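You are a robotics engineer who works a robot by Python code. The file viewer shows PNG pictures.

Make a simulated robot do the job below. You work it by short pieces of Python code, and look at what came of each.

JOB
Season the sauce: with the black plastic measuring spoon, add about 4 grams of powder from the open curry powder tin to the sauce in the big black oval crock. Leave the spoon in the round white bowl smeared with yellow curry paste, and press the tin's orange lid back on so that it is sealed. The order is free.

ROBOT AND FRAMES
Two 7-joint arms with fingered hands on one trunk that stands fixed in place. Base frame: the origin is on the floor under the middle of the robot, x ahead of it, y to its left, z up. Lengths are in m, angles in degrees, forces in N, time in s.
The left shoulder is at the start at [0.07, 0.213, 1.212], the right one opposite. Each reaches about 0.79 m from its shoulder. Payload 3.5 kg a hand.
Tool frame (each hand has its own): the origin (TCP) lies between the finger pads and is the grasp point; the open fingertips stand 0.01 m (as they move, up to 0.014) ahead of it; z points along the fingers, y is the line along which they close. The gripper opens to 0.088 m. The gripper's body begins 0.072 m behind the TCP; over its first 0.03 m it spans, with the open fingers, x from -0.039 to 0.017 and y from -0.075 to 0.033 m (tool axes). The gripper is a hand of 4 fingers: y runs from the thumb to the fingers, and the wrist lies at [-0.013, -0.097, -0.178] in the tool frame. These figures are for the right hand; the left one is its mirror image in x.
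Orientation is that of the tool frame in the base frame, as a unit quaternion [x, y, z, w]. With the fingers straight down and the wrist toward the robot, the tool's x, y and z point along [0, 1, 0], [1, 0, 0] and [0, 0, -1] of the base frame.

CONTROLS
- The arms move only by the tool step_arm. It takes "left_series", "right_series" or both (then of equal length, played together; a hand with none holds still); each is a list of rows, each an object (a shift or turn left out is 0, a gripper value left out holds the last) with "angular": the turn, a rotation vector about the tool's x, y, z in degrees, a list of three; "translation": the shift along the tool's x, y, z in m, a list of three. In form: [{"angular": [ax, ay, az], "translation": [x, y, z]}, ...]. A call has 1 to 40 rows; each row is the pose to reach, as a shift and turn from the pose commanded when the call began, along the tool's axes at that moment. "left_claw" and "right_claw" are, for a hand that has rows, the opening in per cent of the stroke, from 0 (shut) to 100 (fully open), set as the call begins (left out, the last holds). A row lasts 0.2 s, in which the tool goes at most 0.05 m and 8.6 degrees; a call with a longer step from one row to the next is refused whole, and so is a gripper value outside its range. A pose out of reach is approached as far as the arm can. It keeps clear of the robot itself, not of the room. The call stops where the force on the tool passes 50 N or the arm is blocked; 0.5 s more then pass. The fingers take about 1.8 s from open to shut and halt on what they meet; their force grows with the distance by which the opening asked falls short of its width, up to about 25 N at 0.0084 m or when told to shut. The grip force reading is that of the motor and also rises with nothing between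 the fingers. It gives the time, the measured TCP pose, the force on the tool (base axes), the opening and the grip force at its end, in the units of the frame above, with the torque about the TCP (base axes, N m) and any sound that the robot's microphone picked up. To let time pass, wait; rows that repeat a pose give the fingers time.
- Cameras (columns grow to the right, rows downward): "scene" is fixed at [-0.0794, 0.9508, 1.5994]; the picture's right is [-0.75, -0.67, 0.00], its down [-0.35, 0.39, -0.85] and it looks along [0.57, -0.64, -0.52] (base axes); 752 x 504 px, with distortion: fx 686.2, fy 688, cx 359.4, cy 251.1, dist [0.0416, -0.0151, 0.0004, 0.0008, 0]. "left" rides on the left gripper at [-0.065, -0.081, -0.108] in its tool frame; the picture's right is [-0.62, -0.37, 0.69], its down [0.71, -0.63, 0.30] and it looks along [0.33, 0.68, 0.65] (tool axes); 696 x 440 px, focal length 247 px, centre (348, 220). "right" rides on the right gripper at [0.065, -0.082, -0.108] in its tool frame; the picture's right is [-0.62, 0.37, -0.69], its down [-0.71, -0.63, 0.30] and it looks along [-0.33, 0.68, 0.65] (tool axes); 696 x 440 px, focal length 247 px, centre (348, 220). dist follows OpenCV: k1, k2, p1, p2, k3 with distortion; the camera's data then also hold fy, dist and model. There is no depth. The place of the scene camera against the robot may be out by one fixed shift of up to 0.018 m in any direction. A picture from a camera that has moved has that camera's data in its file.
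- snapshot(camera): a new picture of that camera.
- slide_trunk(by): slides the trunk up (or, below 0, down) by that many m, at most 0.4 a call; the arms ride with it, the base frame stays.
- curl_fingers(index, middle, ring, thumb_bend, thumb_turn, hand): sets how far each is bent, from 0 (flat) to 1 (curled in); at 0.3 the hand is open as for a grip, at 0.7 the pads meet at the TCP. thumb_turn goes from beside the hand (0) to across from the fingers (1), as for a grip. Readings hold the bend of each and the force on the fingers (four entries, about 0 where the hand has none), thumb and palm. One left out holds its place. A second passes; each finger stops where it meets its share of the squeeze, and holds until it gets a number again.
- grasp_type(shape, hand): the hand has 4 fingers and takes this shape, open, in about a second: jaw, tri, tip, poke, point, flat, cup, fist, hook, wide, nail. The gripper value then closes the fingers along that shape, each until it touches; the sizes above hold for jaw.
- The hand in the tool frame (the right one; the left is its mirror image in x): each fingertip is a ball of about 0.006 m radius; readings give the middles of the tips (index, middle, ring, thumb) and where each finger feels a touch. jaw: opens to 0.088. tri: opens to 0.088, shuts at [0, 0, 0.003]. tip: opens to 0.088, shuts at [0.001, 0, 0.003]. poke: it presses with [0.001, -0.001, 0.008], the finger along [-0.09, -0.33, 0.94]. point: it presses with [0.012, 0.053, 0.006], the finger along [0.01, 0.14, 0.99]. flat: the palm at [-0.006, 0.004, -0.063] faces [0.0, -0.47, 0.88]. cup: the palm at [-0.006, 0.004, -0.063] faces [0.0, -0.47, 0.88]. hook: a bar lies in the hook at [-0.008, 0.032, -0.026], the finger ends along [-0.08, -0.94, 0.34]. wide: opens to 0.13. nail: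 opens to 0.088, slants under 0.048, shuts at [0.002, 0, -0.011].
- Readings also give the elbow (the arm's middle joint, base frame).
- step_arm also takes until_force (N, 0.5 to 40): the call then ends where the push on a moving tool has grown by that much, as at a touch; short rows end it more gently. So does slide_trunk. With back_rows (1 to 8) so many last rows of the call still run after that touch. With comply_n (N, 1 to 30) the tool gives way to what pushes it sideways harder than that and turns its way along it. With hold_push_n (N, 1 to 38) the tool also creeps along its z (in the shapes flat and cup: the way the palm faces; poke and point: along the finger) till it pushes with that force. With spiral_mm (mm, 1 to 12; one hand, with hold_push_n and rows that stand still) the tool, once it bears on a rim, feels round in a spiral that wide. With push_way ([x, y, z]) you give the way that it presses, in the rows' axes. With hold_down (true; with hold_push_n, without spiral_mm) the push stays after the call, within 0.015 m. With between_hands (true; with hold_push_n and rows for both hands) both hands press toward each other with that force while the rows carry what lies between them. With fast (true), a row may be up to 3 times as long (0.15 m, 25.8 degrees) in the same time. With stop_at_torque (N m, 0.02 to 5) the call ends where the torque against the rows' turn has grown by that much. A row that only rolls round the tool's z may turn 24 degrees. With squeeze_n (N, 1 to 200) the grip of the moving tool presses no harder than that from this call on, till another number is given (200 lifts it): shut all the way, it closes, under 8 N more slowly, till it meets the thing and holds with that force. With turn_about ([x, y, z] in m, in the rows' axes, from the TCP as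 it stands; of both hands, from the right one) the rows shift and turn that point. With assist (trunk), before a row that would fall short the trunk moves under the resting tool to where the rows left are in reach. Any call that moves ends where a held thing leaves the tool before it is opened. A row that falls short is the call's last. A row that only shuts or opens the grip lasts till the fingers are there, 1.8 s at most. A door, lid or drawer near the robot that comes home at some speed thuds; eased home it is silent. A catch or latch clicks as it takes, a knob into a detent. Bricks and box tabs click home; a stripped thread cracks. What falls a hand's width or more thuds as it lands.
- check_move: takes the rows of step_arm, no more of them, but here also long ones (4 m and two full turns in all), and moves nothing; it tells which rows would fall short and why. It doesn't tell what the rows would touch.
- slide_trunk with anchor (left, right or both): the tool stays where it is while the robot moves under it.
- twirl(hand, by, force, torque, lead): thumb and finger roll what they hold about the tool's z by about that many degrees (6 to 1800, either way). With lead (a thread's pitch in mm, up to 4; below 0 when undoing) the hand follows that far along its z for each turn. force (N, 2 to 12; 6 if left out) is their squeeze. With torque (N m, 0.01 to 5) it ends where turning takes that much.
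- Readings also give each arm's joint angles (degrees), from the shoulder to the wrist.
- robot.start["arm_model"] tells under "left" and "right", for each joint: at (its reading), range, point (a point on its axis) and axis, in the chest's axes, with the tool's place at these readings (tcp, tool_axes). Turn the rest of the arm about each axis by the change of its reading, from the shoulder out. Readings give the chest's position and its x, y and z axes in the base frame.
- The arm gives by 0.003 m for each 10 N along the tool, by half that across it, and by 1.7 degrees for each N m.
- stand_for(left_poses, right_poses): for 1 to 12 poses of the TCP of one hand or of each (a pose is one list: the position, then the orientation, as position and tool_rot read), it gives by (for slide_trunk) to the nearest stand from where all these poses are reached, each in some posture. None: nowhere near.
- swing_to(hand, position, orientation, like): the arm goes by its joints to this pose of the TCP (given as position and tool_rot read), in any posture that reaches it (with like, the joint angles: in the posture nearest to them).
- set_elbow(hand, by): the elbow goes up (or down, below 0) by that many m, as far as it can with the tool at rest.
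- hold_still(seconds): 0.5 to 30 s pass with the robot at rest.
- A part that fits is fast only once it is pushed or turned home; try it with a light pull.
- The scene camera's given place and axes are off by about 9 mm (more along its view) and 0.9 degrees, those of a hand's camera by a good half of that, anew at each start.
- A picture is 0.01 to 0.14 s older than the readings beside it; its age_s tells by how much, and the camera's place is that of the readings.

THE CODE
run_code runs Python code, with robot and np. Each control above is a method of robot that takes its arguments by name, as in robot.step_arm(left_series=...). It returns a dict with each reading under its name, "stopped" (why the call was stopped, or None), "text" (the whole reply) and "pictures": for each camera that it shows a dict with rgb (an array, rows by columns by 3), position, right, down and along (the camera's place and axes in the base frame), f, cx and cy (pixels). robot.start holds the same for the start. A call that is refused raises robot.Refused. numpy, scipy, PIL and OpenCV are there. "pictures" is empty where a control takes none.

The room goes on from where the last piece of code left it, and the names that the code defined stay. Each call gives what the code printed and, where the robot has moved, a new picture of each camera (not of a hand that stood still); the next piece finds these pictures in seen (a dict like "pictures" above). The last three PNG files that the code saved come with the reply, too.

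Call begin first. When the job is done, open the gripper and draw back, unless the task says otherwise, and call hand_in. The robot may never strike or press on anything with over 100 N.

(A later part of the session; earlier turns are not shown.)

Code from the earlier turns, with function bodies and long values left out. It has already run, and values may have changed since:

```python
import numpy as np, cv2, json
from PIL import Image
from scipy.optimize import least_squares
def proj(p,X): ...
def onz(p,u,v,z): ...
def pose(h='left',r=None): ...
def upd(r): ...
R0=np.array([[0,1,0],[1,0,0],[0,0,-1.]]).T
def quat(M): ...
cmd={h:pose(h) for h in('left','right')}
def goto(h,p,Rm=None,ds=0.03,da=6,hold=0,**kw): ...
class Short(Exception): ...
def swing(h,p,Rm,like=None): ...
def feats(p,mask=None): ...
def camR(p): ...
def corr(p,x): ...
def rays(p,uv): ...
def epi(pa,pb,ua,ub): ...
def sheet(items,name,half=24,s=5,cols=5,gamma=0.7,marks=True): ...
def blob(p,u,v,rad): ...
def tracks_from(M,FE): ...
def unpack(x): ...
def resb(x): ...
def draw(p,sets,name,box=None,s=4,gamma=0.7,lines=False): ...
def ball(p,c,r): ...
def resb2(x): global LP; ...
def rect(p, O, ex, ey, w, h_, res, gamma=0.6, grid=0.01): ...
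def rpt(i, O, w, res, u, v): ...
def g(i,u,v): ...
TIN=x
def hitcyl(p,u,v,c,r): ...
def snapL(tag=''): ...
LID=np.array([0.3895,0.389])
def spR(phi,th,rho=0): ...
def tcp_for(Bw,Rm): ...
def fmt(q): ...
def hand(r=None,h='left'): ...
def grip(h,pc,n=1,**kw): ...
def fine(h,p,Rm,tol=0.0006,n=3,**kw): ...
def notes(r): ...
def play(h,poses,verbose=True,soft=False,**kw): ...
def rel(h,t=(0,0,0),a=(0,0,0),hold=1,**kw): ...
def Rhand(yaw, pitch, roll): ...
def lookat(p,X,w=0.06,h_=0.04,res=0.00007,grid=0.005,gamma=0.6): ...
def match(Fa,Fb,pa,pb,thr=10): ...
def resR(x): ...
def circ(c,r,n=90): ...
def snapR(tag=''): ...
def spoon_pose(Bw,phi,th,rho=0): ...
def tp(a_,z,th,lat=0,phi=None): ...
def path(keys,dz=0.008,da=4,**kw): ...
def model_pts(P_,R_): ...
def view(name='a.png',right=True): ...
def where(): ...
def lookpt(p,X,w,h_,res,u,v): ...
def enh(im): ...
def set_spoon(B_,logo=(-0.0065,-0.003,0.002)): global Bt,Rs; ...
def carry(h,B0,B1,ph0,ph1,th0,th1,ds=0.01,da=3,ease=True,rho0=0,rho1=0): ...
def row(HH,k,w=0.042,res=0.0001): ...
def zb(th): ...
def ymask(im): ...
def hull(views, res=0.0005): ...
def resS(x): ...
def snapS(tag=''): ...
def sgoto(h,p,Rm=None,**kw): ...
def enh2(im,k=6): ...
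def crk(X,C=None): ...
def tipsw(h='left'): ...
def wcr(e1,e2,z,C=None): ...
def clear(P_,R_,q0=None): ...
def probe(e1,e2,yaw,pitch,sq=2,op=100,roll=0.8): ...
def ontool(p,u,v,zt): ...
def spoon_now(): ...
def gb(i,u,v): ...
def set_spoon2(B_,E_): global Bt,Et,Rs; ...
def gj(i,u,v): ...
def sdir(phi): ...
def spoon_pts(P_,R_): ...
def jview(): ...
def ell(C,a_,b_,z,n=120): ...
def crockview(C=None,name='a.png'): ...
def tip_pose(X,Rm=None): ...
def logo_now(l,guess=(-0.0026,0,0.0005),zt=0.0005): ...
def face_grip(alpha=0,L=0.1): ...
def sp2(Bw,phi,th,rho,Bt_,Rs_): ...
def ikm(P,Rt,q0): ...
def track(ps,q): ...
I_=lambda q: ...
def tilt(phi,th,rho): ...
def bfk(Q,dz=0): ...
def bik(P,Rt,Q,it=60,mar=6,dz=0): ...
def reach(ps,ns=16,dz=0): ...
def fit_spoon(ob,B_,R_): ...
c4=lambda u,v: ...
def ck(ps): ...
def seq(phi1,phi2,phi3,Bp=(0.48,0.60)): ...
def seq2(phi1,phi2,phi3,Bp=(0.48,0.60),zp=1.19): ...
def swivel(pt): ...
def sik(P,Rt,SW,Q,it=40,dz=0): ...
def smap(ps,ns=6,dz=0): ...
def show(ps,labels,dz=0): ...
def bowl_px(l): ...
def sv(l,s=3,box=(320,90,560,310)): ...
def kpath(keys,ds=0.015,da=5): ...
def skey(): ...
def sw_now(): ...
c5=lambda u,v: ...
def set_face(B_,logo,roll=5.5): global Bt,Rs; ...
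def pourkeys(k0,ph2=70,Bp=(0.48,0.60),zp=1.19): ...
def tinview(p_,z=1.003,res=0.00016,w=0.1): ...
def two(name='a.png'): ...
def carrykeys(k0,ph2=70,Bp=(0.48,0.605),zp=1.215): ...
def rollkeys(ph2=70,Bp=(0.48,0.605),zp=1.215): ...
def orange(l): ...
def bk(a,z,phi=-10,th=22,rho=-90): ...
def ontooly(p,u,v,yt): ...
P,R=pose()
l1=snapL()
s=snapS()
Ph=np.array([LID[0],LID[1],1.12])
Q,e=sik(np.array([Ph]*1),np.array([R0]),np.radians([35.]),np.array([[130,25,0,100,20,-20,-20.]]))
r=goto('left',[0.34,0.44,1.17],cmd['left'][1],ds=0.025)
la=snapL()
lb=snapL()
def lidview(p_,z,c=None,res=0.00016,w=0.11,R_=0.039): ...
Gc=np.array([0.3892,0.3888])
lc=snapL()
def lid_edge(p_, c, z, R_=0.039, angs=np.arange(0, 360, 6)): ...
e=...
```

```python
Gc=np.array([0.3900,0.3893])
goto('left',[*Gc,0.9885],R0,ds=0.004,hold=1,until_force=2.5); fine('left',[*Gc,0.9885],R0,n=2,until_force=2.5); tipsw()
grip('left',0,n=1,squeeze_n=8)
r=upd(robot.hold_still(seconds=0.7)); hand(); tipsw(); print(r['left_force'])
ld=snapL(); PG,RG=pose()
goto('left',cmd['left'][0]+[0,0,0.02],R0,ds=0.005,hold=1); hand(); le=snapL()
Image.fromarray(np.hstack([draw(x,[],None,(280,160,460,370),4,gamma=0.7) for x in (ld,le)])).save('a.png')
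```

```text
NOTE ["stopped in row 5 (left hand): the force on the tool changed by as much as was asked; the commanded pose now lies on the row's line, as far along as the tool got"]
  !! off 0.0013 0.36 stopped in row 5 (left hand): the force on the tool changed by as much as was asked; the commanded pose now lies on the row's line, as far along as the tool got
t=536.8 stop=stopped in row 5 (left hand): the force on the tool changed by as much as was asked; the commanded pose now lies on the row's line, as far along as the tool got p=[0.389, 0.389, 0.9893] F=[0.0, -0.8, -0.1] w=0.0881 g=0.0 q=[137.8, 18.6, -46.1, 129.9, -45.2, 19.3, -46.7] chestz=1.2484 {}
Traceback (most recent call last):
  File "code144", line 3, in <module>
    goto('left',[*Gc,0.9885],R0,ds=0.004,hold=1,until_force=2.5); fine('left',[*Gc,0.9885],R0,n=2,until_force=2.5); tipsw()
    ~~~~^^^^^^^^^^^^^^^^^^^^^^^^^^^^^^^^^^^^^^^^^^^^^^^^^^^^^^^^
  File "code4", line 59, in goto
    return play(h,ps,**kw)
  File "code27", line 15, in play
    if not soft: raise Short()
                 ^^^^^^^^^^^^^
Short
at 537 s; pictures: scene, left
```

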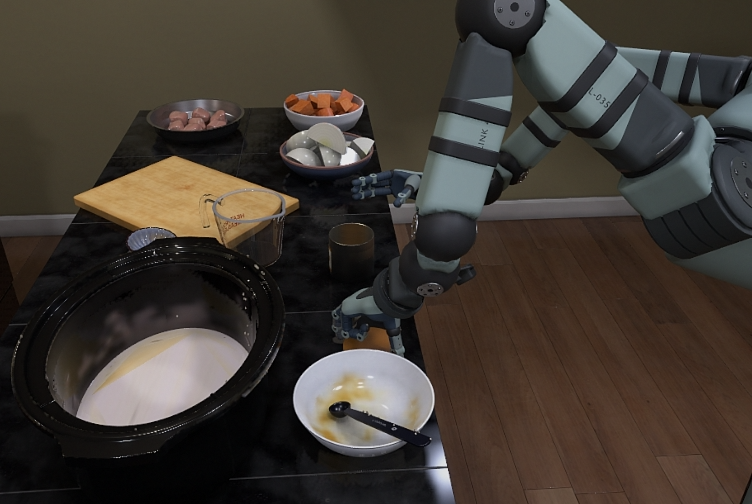

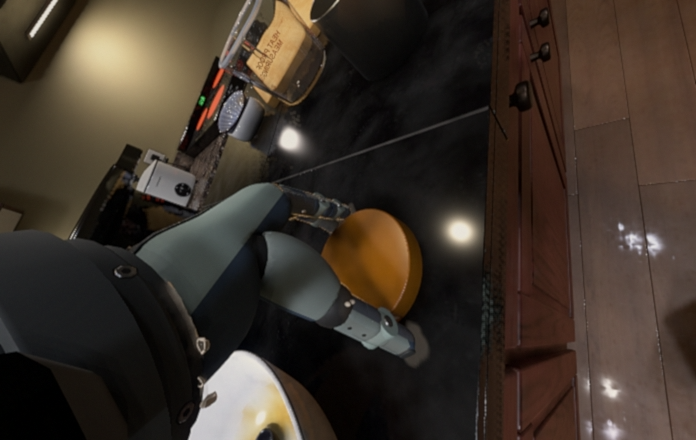

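```python
goto('left',[*Gc,0.9905],R0,hold=1); tipsw()
grip('left',0,n=1,squeeze_n=8)
r=upd(robot.hold_still(seconds=0.7)); hand(); tipsw(); print(r['left_force'])
ld=snapL(); PG,RG=pose()
goto('left',cmd['left'][0]+[0,0,0.02],R0,ds=0.005,hold=1); hand(); le=snapL()
Image.fromarray(np.hstack([draw(x,[],None,(280,160,460,370),4,gamma=0.7) for x in (ld,le)])).save('a.png')
```

```text
t=537.2 stop=None p=[0.3898, 0.3894, 0.9911] F=[-0.4, 0.8, 0.8] w=0.0881 g=0.0 q=[137.9, 18.5, -46.2, 129.7, -45.1, 19.0, -46.4] chestz=1.2484 {}
   err [-0.0002  0.0001  0.0006] 0.2
tips [[0.4397, 0.3824, 0.989], [0.4397, 0.3979, 0.9885], [0.3837, 0.4103, 1.0381], [0.3399, 0.3898, 0.9904]] F [0.0, 0.0, 0.0, 0.0, 0.1, 0.0] touch [] w 0.0881
{'width': 0.0734, 'grasp_force': 7.4, 'shape': 'tri', 'bend': [0.38, 0.38, 0.98, 0.36, 0.98], 'finger forces': [4.1, 3.3, 0.0, 0.0, 7.4, 0.0], 'fingertips': [[-0.0082, 0.0407, 0.0032], [0.0083, 0.0421, 0.0026], [0.0213, -0.0052, -0.0513], [-0.0005, -0.0431, 0.0035]], 'touch': [[-0.0066, 0.0383, -0.0001], [0.0061, 0.0376, 0.0033], None, [-0.0006, -0.0383, -0.0014]]}
None []
{'width': 0.0722, 'grasp_force': 7.4, 'shape': 'tri', 'bend': [0.38, 0.38, 1.0, 0.37, 0.98], 'finger forces': [4.2, 3.1, 0.0, 0.0, 7.3, 0.0], 'fingertips': [[-0.0068, 0.0406, 0.0029], [0.0077, 0.0415, 0.0035], [0.0208, -0.0053, -0.0549], [-0.0005, -0.0431, 0.0035]], 'touch': [[-0.0071, 0.0366, 0.0007], [0.0057, 0.0366, 0.0024], None, [-0.001, -0.0389, -0.0011]]}
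tips [[0.4304, 0.3825, 0.9882], [0.4313, 0.397, 0.9877], [0.3847, 0.4103, 1.0461], [0.3467, 0.3892, 0.9878]] F [4.2, 3.1, 0.0, 0.0, 7.3, 0.0] touch [[0.4264, 0.3822, 0.9904], [0.4264, 0.395, 0.9888], None, [0.3509, 0.3887, 0.9924]] w 0.0722
[-0.1, 0.1, 0.1]
t=540.8 stop=None p=[0.3893, 0.3903, 1.0109] F=[-0.2, 0.2, -1.0] w=0.0722 g=8.2 q=[141.6, 15.9, -48.3, 130.8, -44.7, 15.9, -44.6] chestz=1.2484 {}
   err [-0.0007  0.001   0.0004] 0.16
{'width': 0.0722, 'grasp_force': 8.2, 'shape': 'tri', 'bend': [0.38, 0.38, 1.0, 0.37, 0.98], 'finger forces': [4.1, 3.1, 0.0, 0.0, 7.3, 0.0], 'fingertips': [[-0.0068, 0.0406, 0.0029], [0.0077, 0.0415, 0.0035], [0.0206, -0.0039, -0.0553], [-0.0005, -0.0431, 0.0035]], 'touch': [[-0.007, 0.0374, 0.0002], [0.0063, 0.037, 0.0037], None, [-0.001, -0.0391, -0.0012]]}
at 541 s; pictures: scene, left, a.png
```

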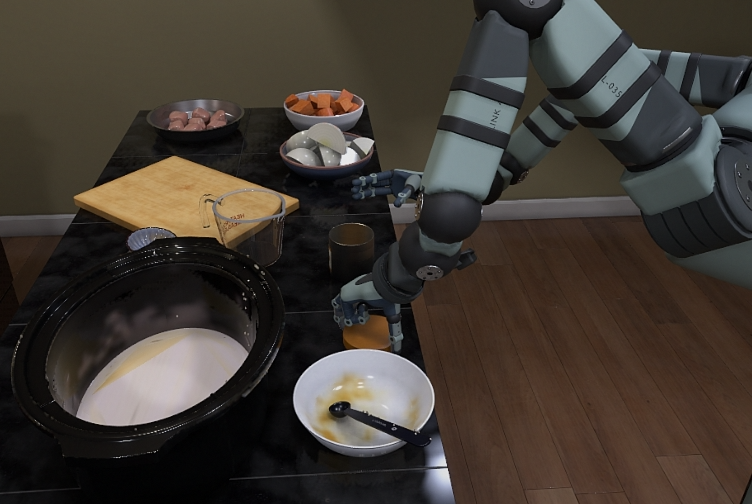

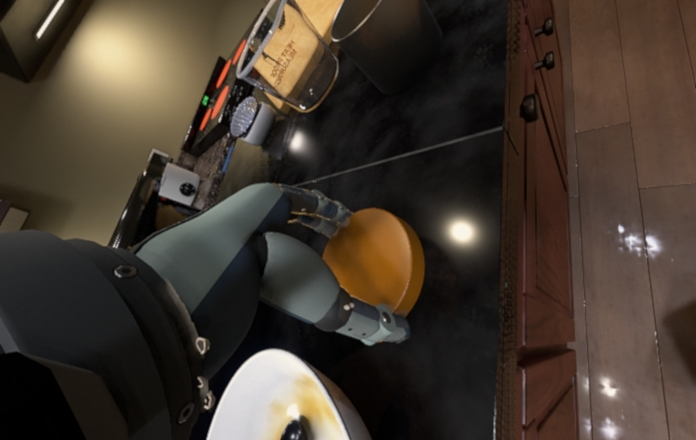

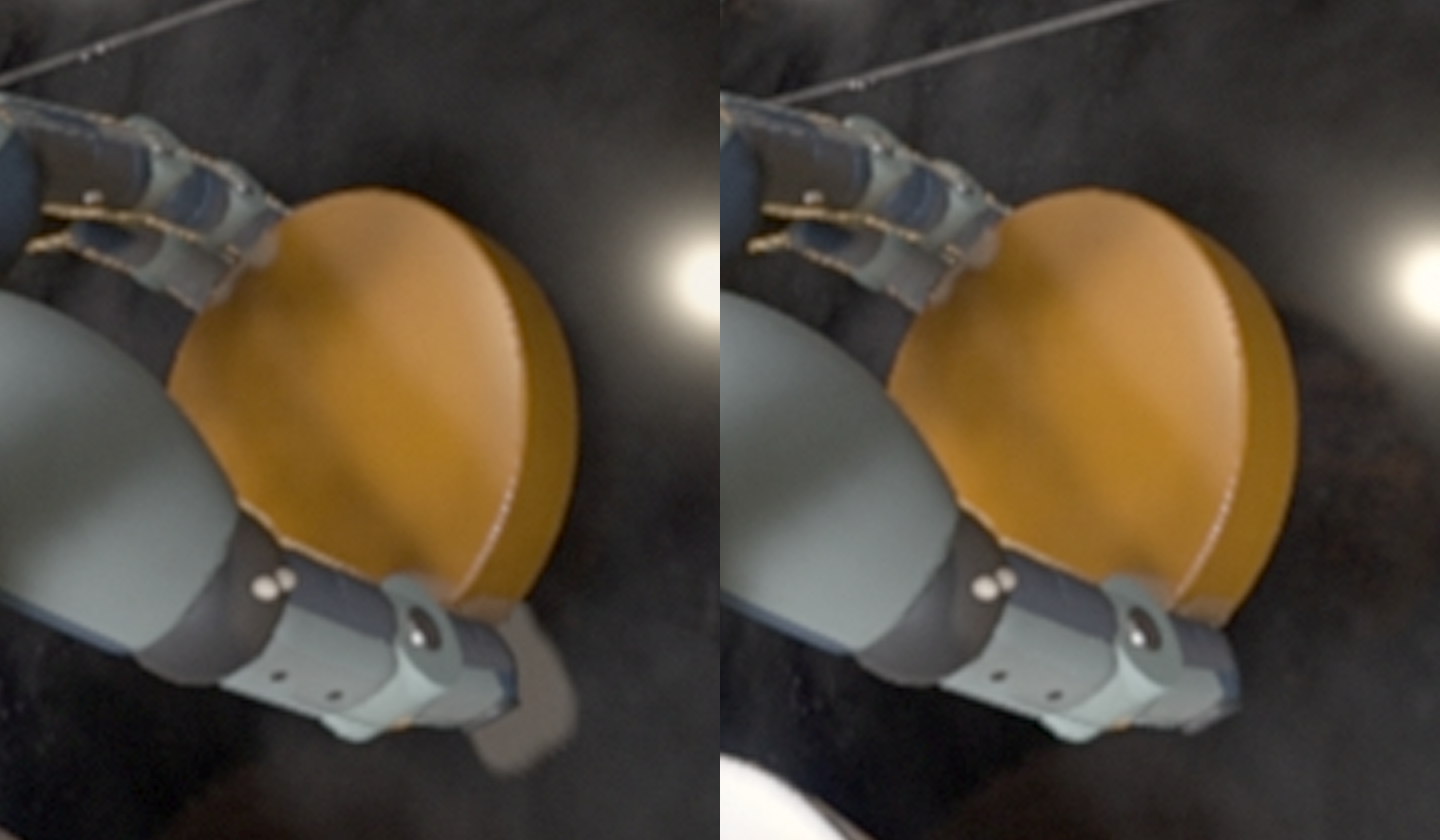

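```python
e=lid_edge(ld,Gc,0.991); cam=ld['position'][:2]-Gc; ac=np.degrees(np.arctan2(cam[1],cam[0]))
def fitlid(p_,c,zb_,zt_,R_=0.0388):
    ob=[]
    for z_,sel in ((zt_,lambda d:d>80),(zb_,lambda d:d<62)):
        e=lid_edge(p_,c,z_,angs=np.arange(0,360,3)); cam=p_['position'][:2]-c; ac=np.degrees(np.arctan2(cam[1],cam[0]))
        ob+=[(u,v,z_) for a_,r_,u,v in e if sel(abs((a_-ac+180)%360-180))]
    f=lambda x:[np.hypot(*(onz(p_,u,v,z_)[:2]-x[:2]))-x[2] for u,v,z_ in ob]
    s_=least_squares(f,[*c,R_],loss='cauchy',f_scale=0.0003);return s_.x,len(ob),np.median(np.abs(s_.fun))
x_,n_,m_=fitlid(ld,Gc,0.9785,0.9905); print(x_,n_,m_)
LT=RG.T@(np.array([x_[0],x_[1],0.9785])-PG); RL=RG.T@R0; print(LT,PG)
def lid_pose(C,Rm=R0): Rt=Rm@RL.T; return np.array(C)-Rt@LT,Rt
goto('left',*lid_pose([0.40,0.38,1.10]),ds=0.02)
goto('left',*lid_pose([TIN[0],TIN[1],1.10]),ds=0.02,hold=1); hand(); print(sw_now())
t1=snapL()
goto('left',*lid_pose([TIN[0],TIN[1],1.075]),ds=0.01,hold=1)
t2=snapL(); rr=snapR()
def lidpts(P_,R_,h=0):
    c=P_+R_@(LT-[0,0,h]);a_=np.linspace(0,2*np.pi,90);Rm=R_@RL
    return c+0.0388*(np.outer(np.cos(a_),Rm[:,0])+np.outer(np.sin(a_),Rm[:,1]))
tr=circ(TIN[:3],TIN[3])
Image.fromarray(np.hstack([draw(x,[(proj(x,tr),(255,0,0)),(proj(x,lidpts(*x['tcp'])),(0,255,0))],None,(300,180,490,370),4,gamma=0.6) for x in (t1,t2)])).save('a.png')
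Image.fromarray(lookat(rr,[TIN[0],TIN[1],1.06],w=0.13,h_=0.08,res=0.00011,grid=0.005)).save('b.png')
```

```text
[0.3915 0.3896 0.0394] 60 0.00019656126206488156
[0.0001 0.0017 0.0127] [0.3898 0.3895 0.9912]
t=542.4 stop=None p=[0.3957, 0.3784, 1.1131] F=[0.5, 0.0, 0.3] w=0.0722 g=7.4 q=[156.9, 1.9, -53.4, 131.7, -43.6, -1.1, -34.3] chestz=1.2499 {}
   err [-0.0026 -0.0015  0.0004] 0.3
t=545.5 stop=None p=[0.5443, 0.2541, 1.1148] F=[-0.8, -0.8, -0.9] w=0.0721 g=8.1 q=[148.0, -11.4, -24.9, 110.7, -27.5, -2.1, 1.9] chestz=1.2496 {}
   err [-0.001   0.001   0.0021] 0.3
{'width': 0.0721, 'grasp_force': 8.1, 'shape': 'tri', 'bend': [0.38, 0.38, 1.0, 0.37, 0.98], 'finger forces': [4.1, 3.0, 0.0, 0.0, 7.3, 0.0], 'fingertips': [[-0.0068, 0.0406, 0.0029], [0.0077, 0.0415, 0.0035], [0.0206, -0.0039, -0.0553], [-0.0005, -0.0431, 0.0035]], 'touch': [[-0.0066, 0.037, 0.0002], [0.0052, 0.0373, 0.0034], None, [-0.001, -0.0382, -0.0006]]}
-18.6
t=546.5 stop=None p=[0.5429, 0.2541, 1.0891] F=[0.2, 0.6, -0.1] w=0.0721 g=8.6 q=[144.8, -10.8, -24.3, 111.4, -26.6, 1.8, 1.3] chestz=1.2496 {}
   err [-0.0024  0.001   0.0014] 0.3
at 547 s; pictures: scene, left, a.png, b.png
```

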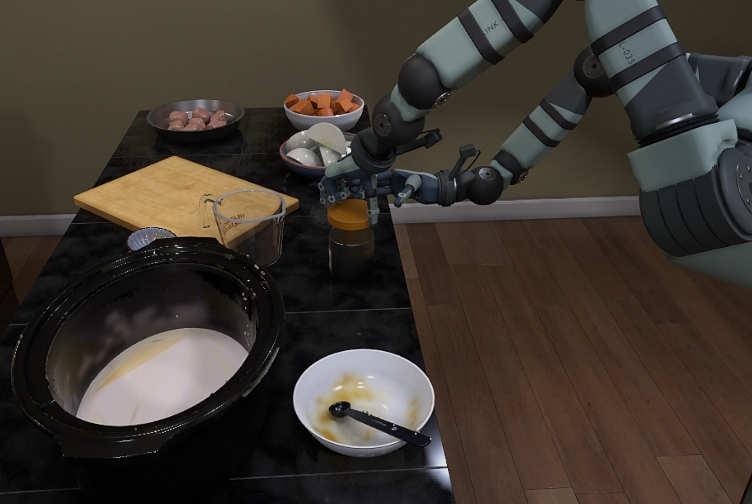

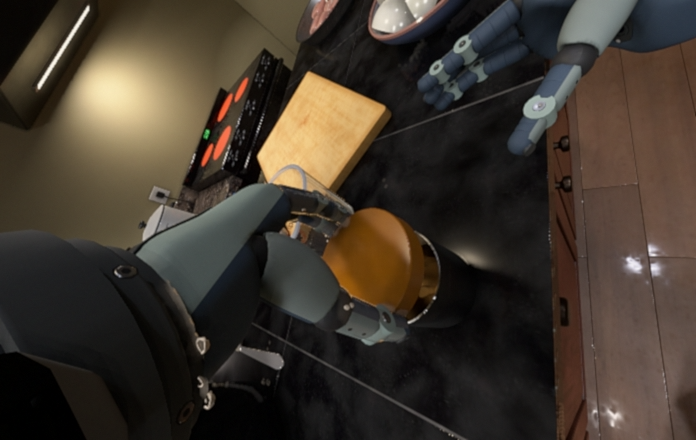

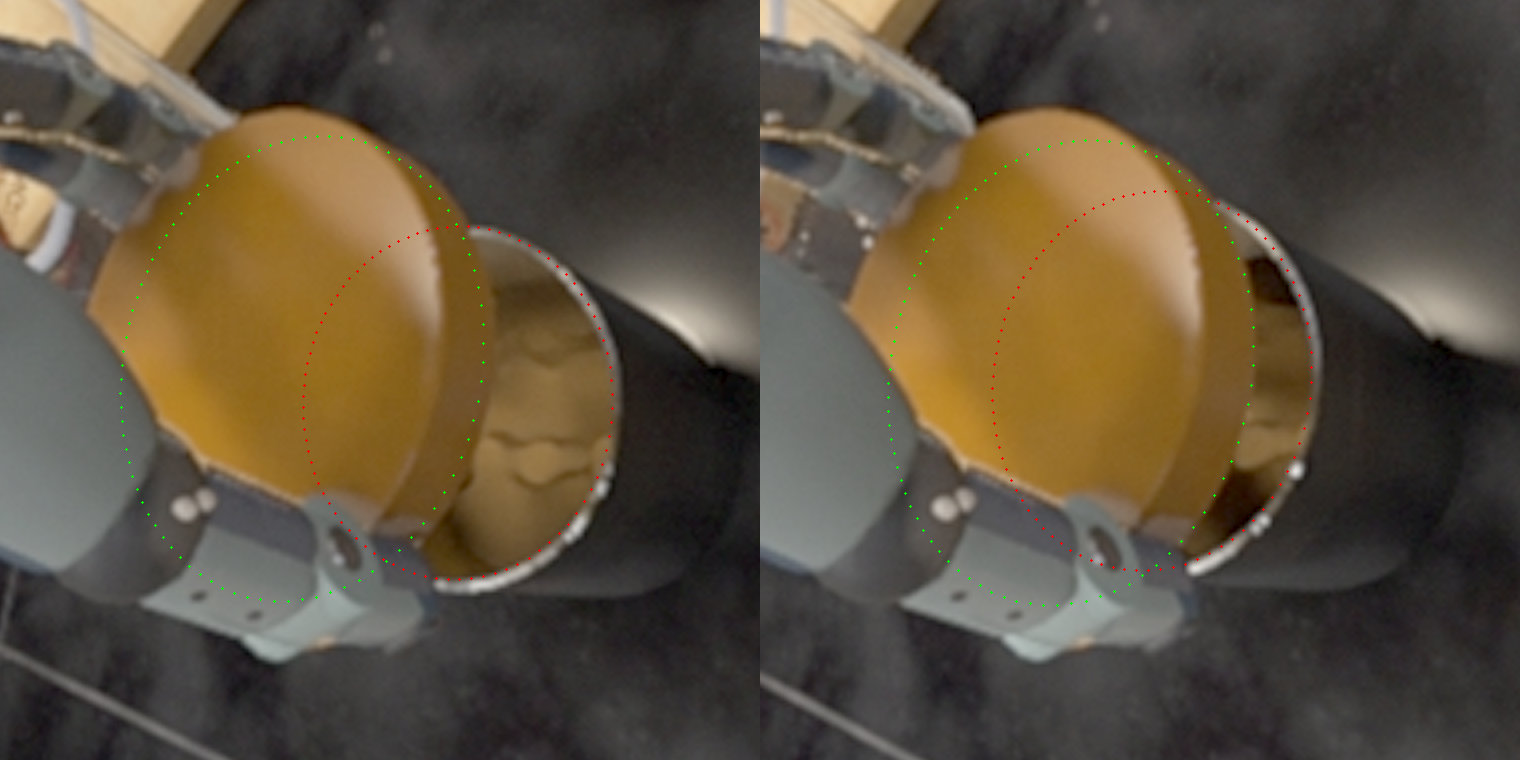

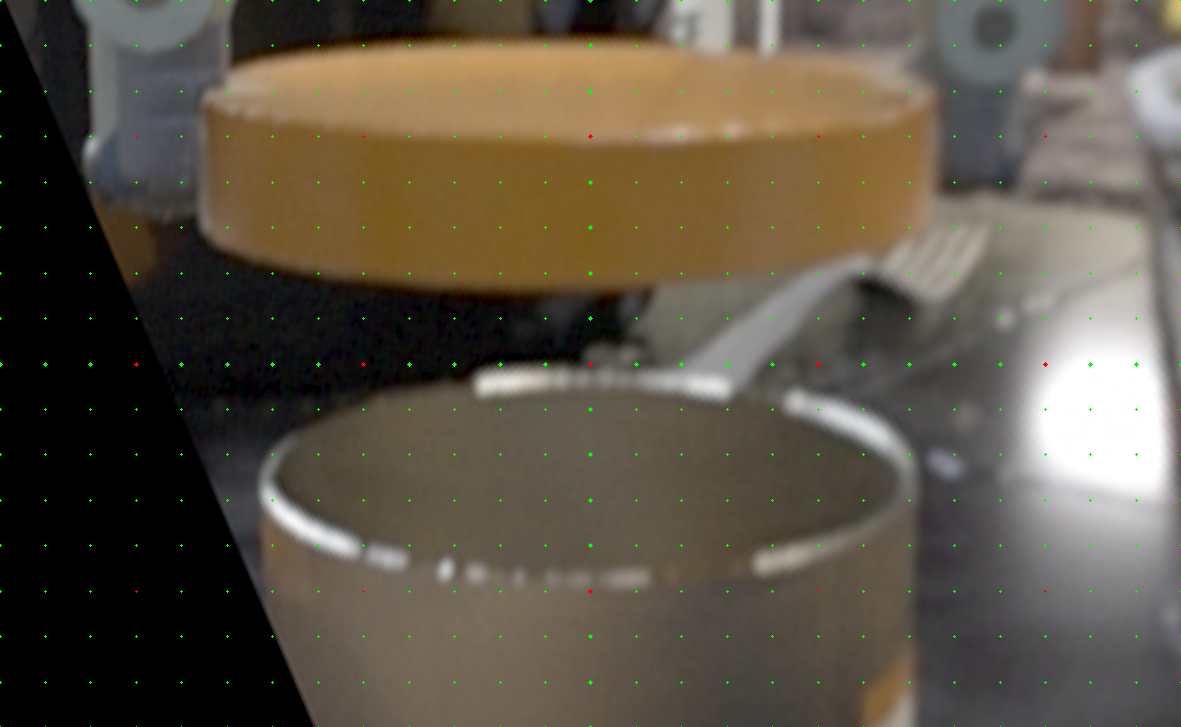

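```python
goto('left',*lid_pose([TIN[0],TIN[1],1.054]),ds=0.006,hold=2)
print(pose()[0]+pose()[1]@LT)
def three(z=1.05):
    t=snapL(); rr=snapR(); s=snapS(); X_=[TIN[0],TIN[1],z]
    ims=[lookat(p_,X_,w=0.1,h_=0.06,res=0.0001,grid=0.005) for p_ in (rr,s)]
    Image.fromarray(np.vstack(ims)).save('a.png')
    Image.fromarray(lookat(t,X_,w=0.12,h_=0.11,res=0.00012,grid=0.005)).save('b.png'); return t,rr,s
t3,rr,s=three()
```

```text
t=547.8 stop=None p=[0.5444, 0.2539, 1.0678] F=[-0.4, 0.5, 0.7] w=0.0721 g=8.0 q=[141.6, -10.2, -23.7, 111.2, -25.8, 4.9, 1.0] chestz=1.2496 {}
   err [-0.0009  0.0008  0.0011] 0.3
[0.5461 0.2539 1.0551]
at 548 s; pictures: scene, left, a.png, b.png
```

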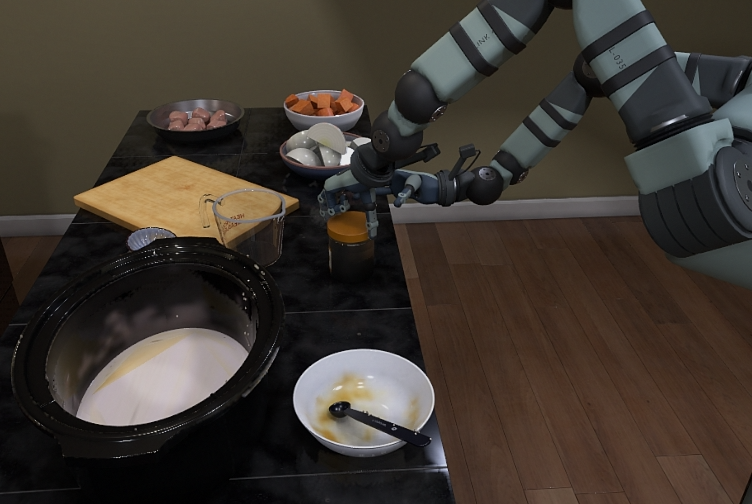

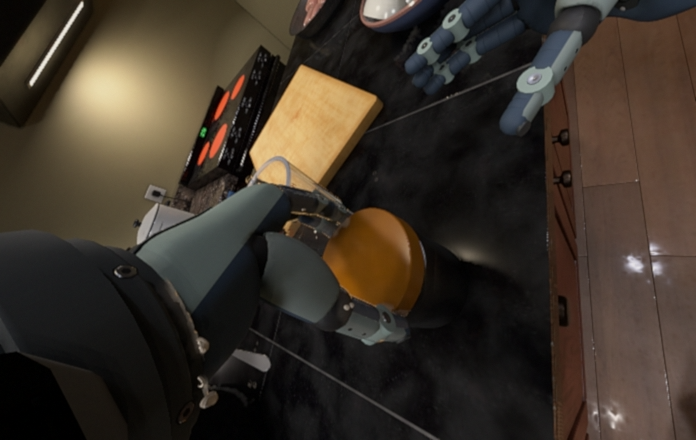

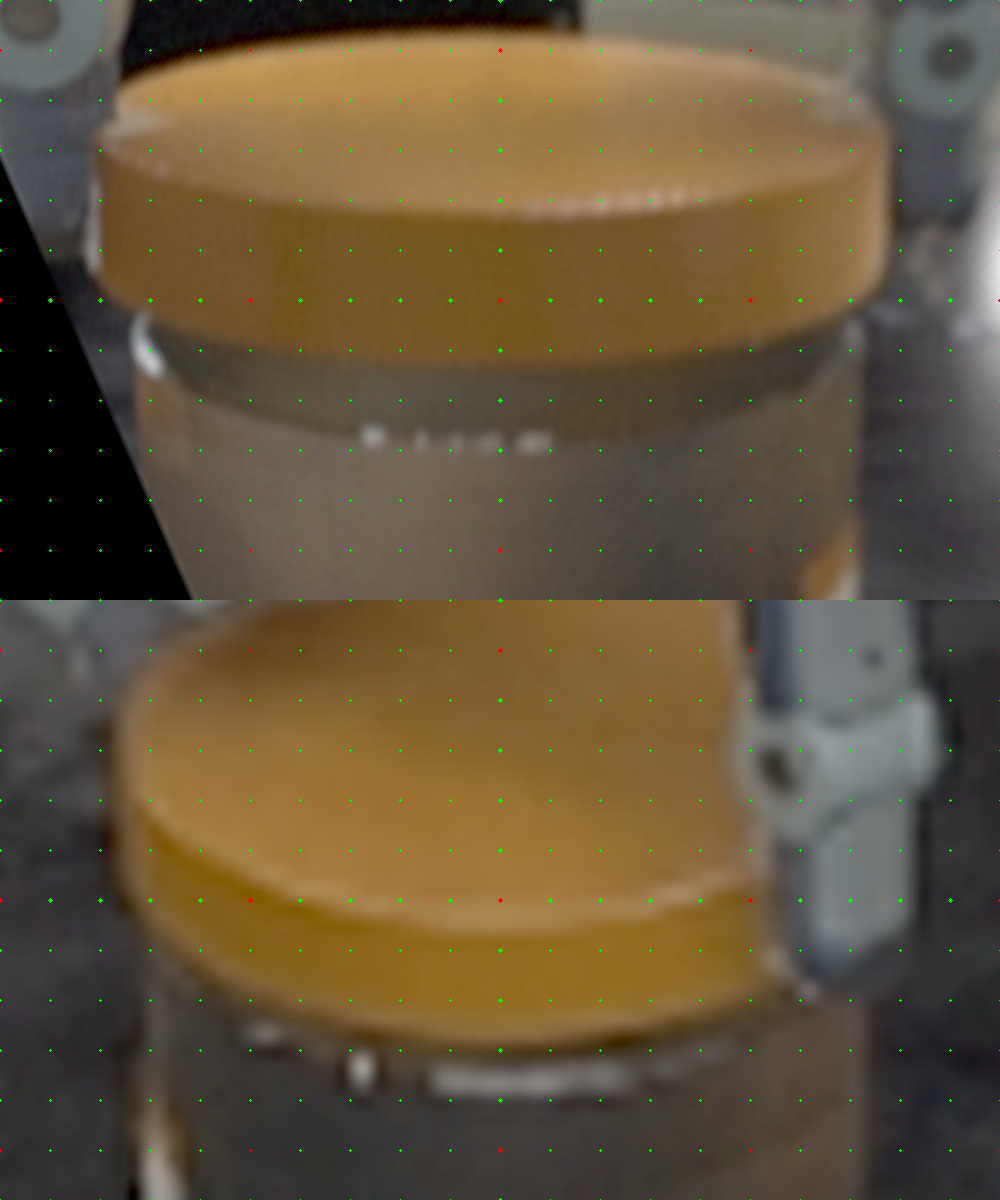

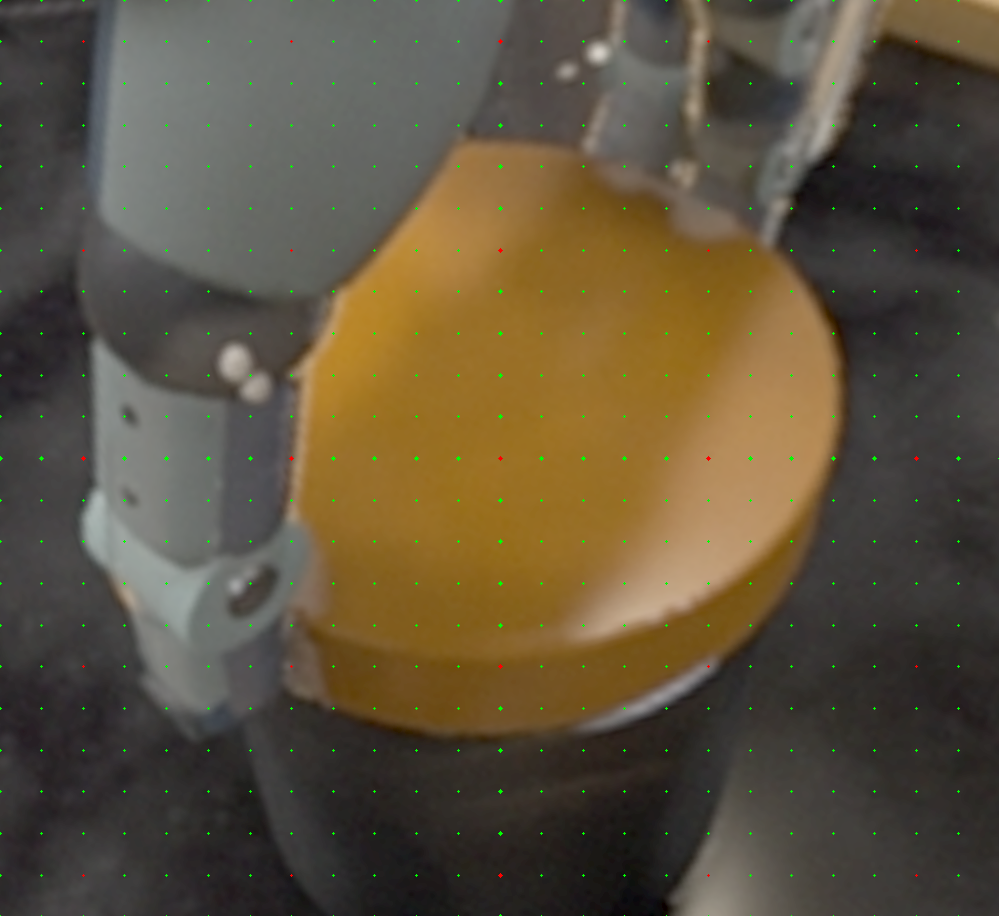

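```python
C0=np.array([TIN[0]+0.0003,TIN[1]-0.0003])
r=goto('left',*lid_pose([*C0,1.034]),ds=0.0015,until_force=4,soft=True); hand()
print(pose()[0]+pose()[1]@LT, notes(r))
t4,rr,s=three(1.045)
```

```text
NOTE ["stopped in row 9 (left hand): the force on the tool changed by as much as was asked; the commanded pose now lies on the row's line, as far along as the tool got"]
  !! off 0.0129 0.37 stopped in row 9 (left hand): the force on the tool changed by as much as was asked; the commanded pose now lies on the row's line, as far along as the tool got
t=550.2 stop=stopped in row 9 (left hand): the force on the tool changed by as much as was asked; the commanded pose now lies on the row's line, as far along as the tool got p=[0.5464, 0.253, 1.0596] F=[0.2, -0.1, 1.2] w=0.0739 g=7.8 q=[140.3, -10.2, -23.3, 111.2, -25.4, 6.5, 1.1] chestz=1.2496 {}
{'width': 0.0739, 'grasp_force': 7.8, 'shape': 'tri', 'bend': [0.38, 0.38, 1.0, 0.36, 0.98], 'finger forces': [3.5, 3.9, 0.0, 0.0, 7.6, 0.1], 'fingertips': [[-0.0071, 0.0413, 0.0045], [0.0077, 0.0415, 0.0035], [0.0206, -0.0039, -0.0553], [-0.0005, -0.0431, 0.0035]], 'touch': [[-0.0071, 0.0375, -0.0001], [0.0075, 0.0369, 0.003], None, [-0.0013, -0.0393, -0.0012]]}
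[0.5482 0.253  1.0469] ["stopped in row 9 (left hand): the force on the tool changed by as much as was asked; the commanded pose now lies on the row's line, as far along as the tool got"]
at 550 s; pictures: scene, left, a.png, b.png
```

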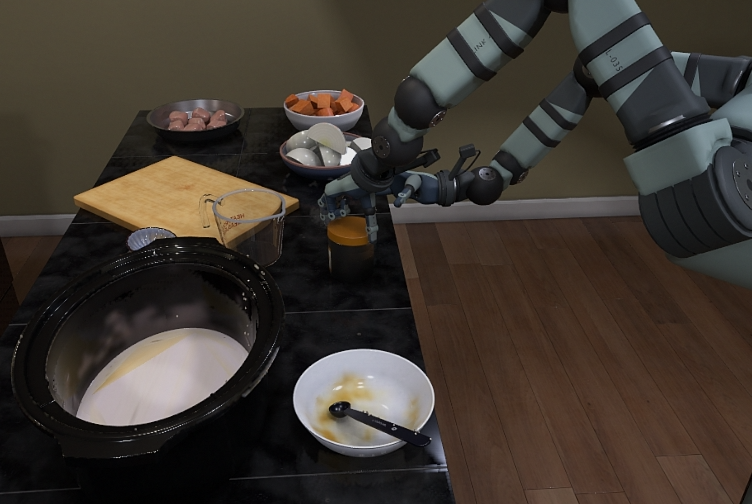

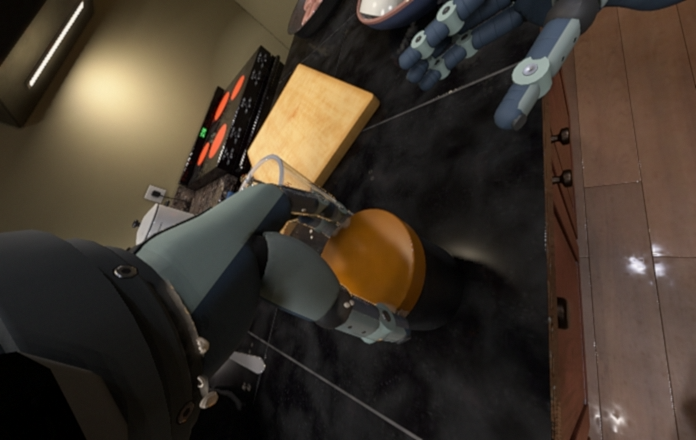

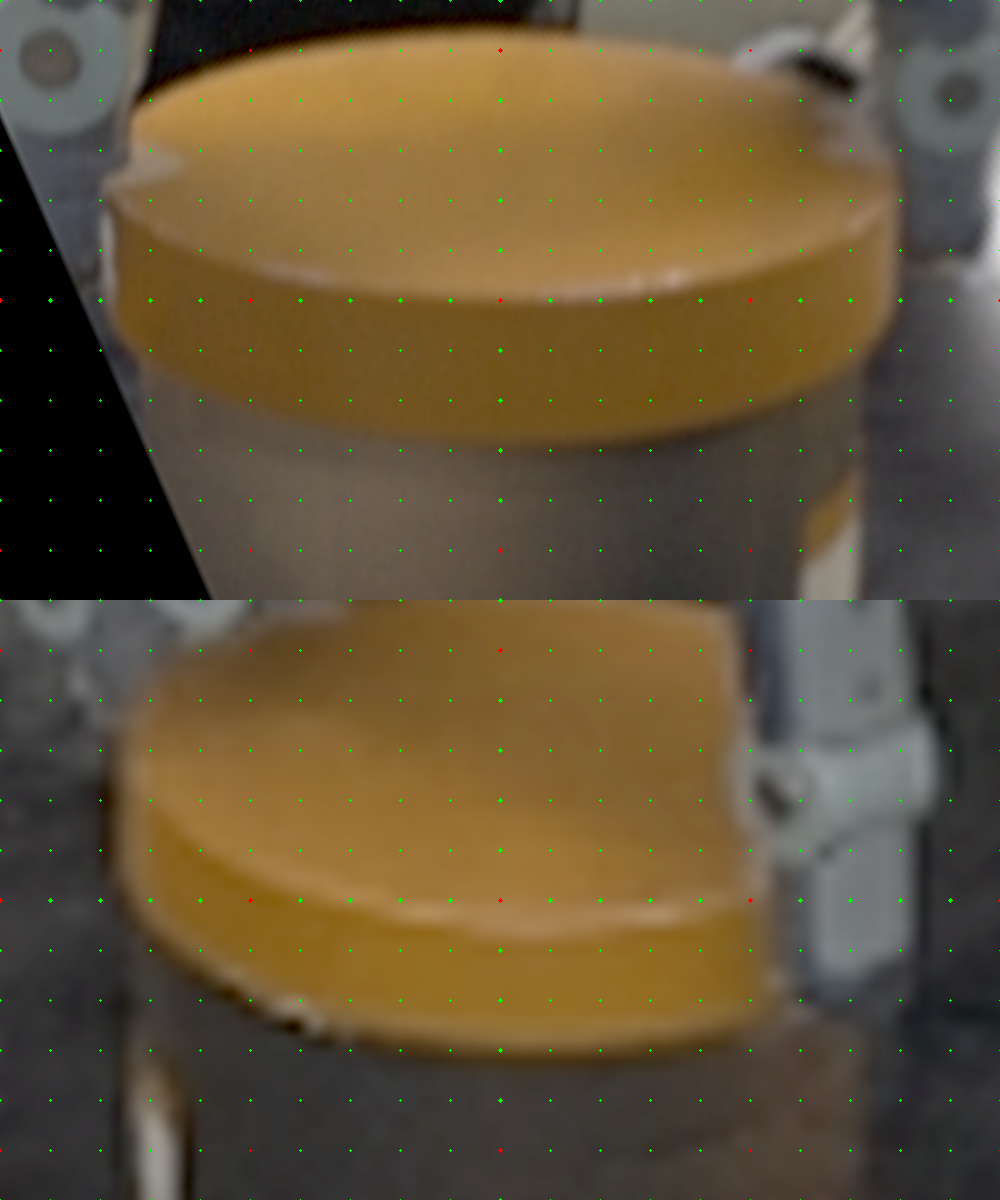

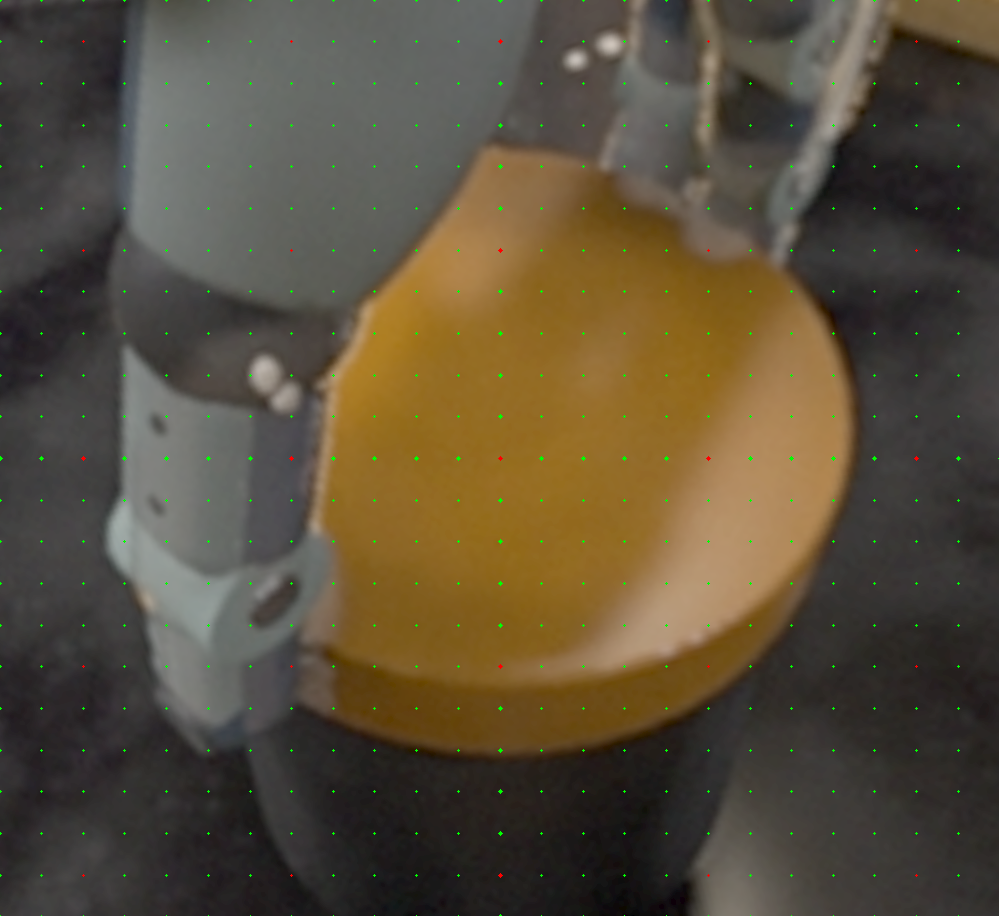

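```python
P,R=pose(); print(cmd['left'][0]); cmd['left']=(P,R)
Rt=lid_pose([0,0,0])[1]
r=goto('left',P+[-0.0005,0.0022,0.0003],Rt,ds=0.001,hold=2,soft=True); print(r['left_force'])
P1=cmd['left'][0]
r=goto('left',P1+[0,0,-0.010],Rt,ds=0.001,until_force=4,soft=True); hand()
print(pose()[0]+pose()[1]@LT, notes(r))
t4,rr,s=three(1.045)
```

```text
[0.5464 0.253  1.0596]
t=551.2 stop=None p=[0.5442, 0.2543, 1.06] F=[0.0, -0.1, 0.8] w=0.0743 g=8.2 q=[140.4, -10.3, -23.5, 111.2, -25.3, 6.1, 0.9] chestz=1.2496 {}
   err [-0.0017 -0.0009  0.0001] 0.3
[0.0, -0.1, 0.8]
t=553.4 stop=None p=[0.5451, 0.2563, 1.0507] F=[0.0, 0.0, 0.0] w=0.0719 g=8.1 q=[139.0, -9.9, -23.3, 111.3, -25.0, 7.5, 0.5] chestz=1.2496 {}
   err [-0.0008  0.0011  0.0008] 0.3
{'width': 0.0719, 'grasp_force': 8.1, 'shape': 'tri', 'bend': [0.38, 0.38, 1.0, 0.36, 0.99], 'finger forces': [3.8, 3.5, 0.0, 0.0, 7.1, 0.0], 'fingertips': [[-0.0083, 0.0406, 0.0032], [0.0077, 0.0415, 0.0035], [0.0206, -0.0039, -0.0553], [0.0014, -0.043, 0.0031]], 'touch': [[-0.0068, 0.0377, 0.0011], [0.0059, 0.0381, 0.0021], None, [0.0002, -0.0378, -0.0019]]}
[0.5468 0.2564 1.038 ] []
at 553 s; pictures: scene, left, a.png, b.png
```

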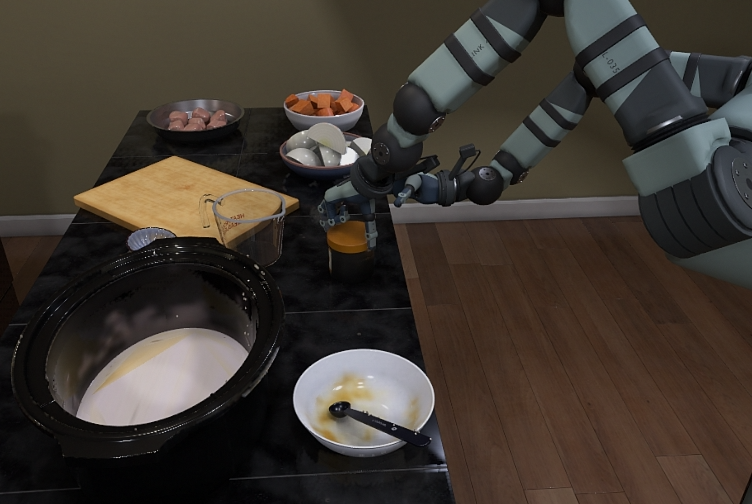

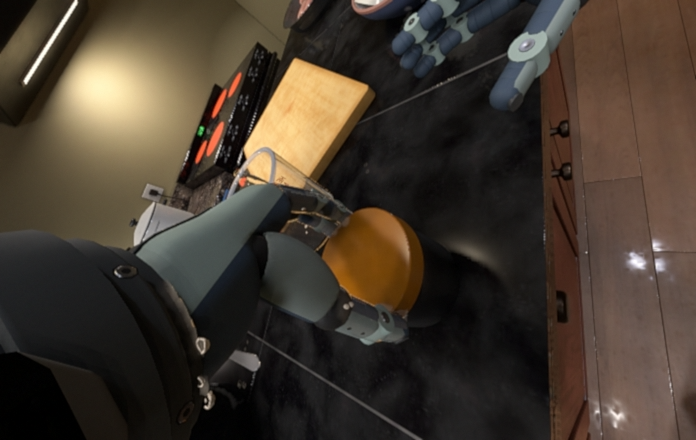

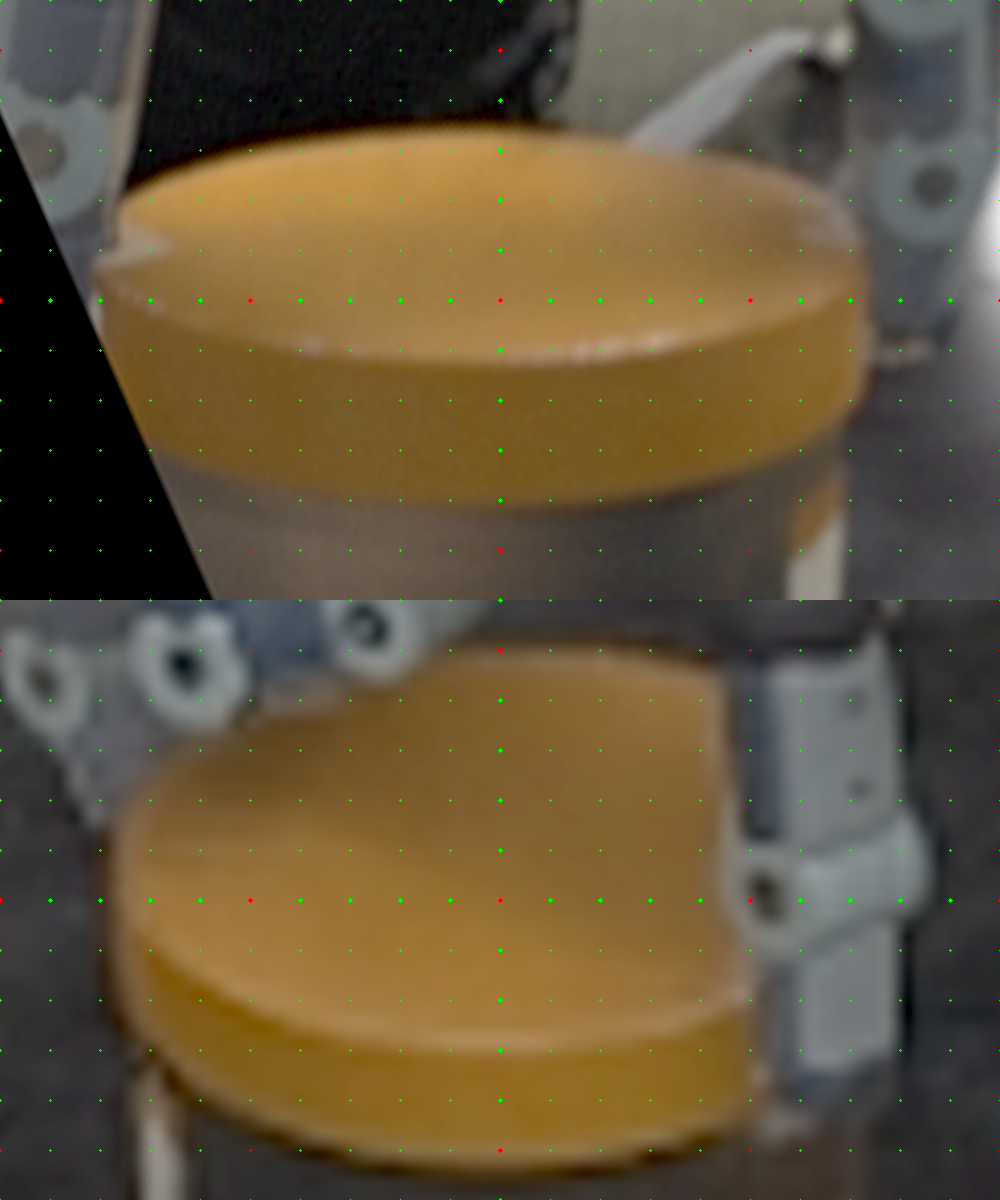

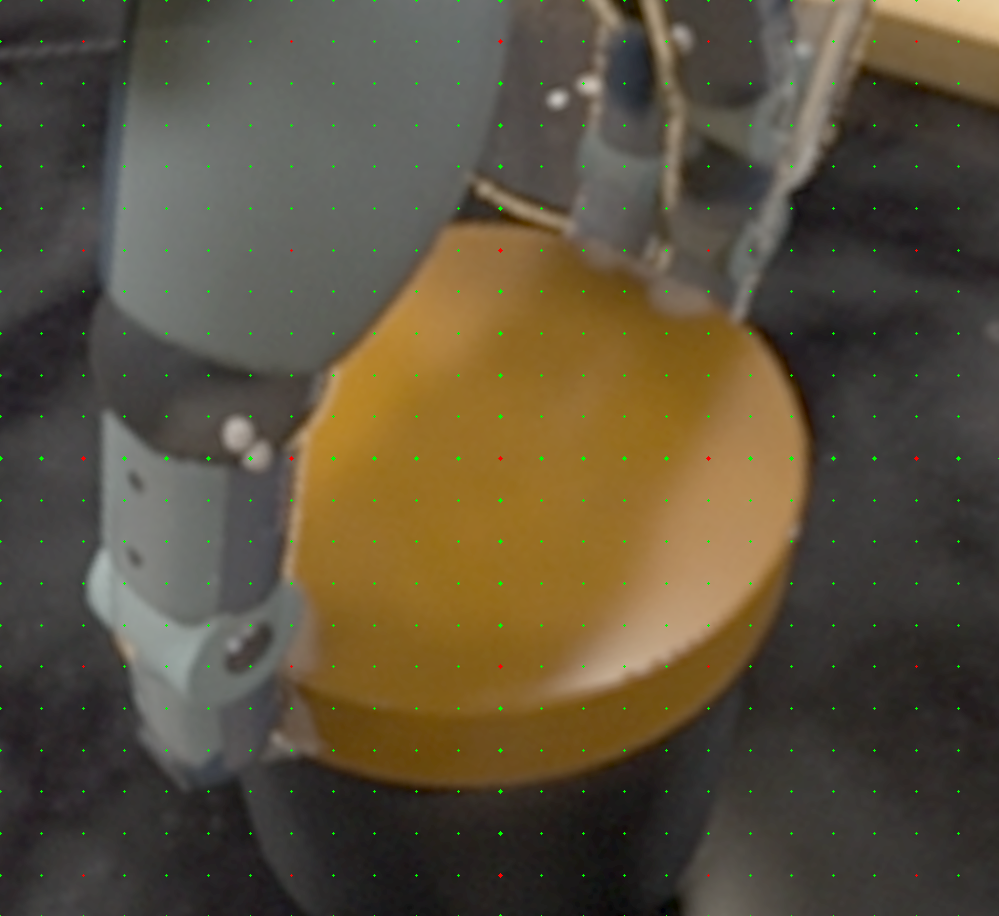

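```python
P1=cmd['left'][0]
r=goto('left',P1+[0,0,-0.008],Rt,ds=0.001,until_force=5,soft=True); hand()
print(pose()[0]+pose()[1]@LT, r['text'][:400])
t4,rr,s=three(1.045)
```

```text
NOTE ["stopped in row 4 (left hand): the force on the tool changed by as much as was asked; the commanded pose now lies on the row's line, as far along as the tool got"]
  !! off 0.0072 0.3 stopped in row 4 (left hand): the force on the tool changed by as much as was asked; the commanded pose now lies on the row's line, as far along as the tool got
t=554.8 stop=stopped in row 4 (left hand): the force on the tool changed by as much as was asked; the commanded pose now lies on the row's line, as far along as the tool got p=[0.5449, 0.2554, 1.049] F=[-0.1, -0.3, 1.5] w=0.0724 g=8.5 q=[138.8, -9.8, -23.2, 111.0, -24.9, 7.5, 0.7] chestz=1.2495 {}
{'width': 0.0724, 'grasp_force': 8.5, 'shape': 'tri', 'bend': [0.38, 0.38, 1.0, 0.37, 0.98], 'finger forces': [3.7, 3.9, 0.0, 0.1, 7.2, 0.0], 'fingertips': [[-0.0064, 0.0415, 0.0034], [0.0086, 0.0412, 0.0042], [0.0206, -0.0039, -0.0553], [-0.0013, -0.0418, 0.0026]], 'touch': [[-0.0069, 0.0374, 0.0012], [0.0065, 0.0381, 0.0038], None, [-0.0009, -0.0383, -0.0015]]}
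[0.5466 0.2555 1.0363] time: 554.8
left_position: [0.5449, 0.2554, 1.049]
left_tool_rot: [0.71, 0.704, 0.002, -0.002]
left_force: [-0.1, -0.3, 1.5]
left_moment: [0.0, -0.07, -0.03]
left_width: 0.0724
left_grasp_force: 8.5
left_shape: tri
left_bend: [0.38, 0.38, 1.0, 0.37, 0.98]
left_finger forces: [3.7, 3.9, 0.0, 0.1, 7.2, 0.0]
left_fingertips: [[-0.0064, 0.0415, 0.0034], [0.0086, 0.0412, 0.0042], [0.0206, -0.0039, -0.0
at 555 s; pictures: scene, a.png, b.png
```

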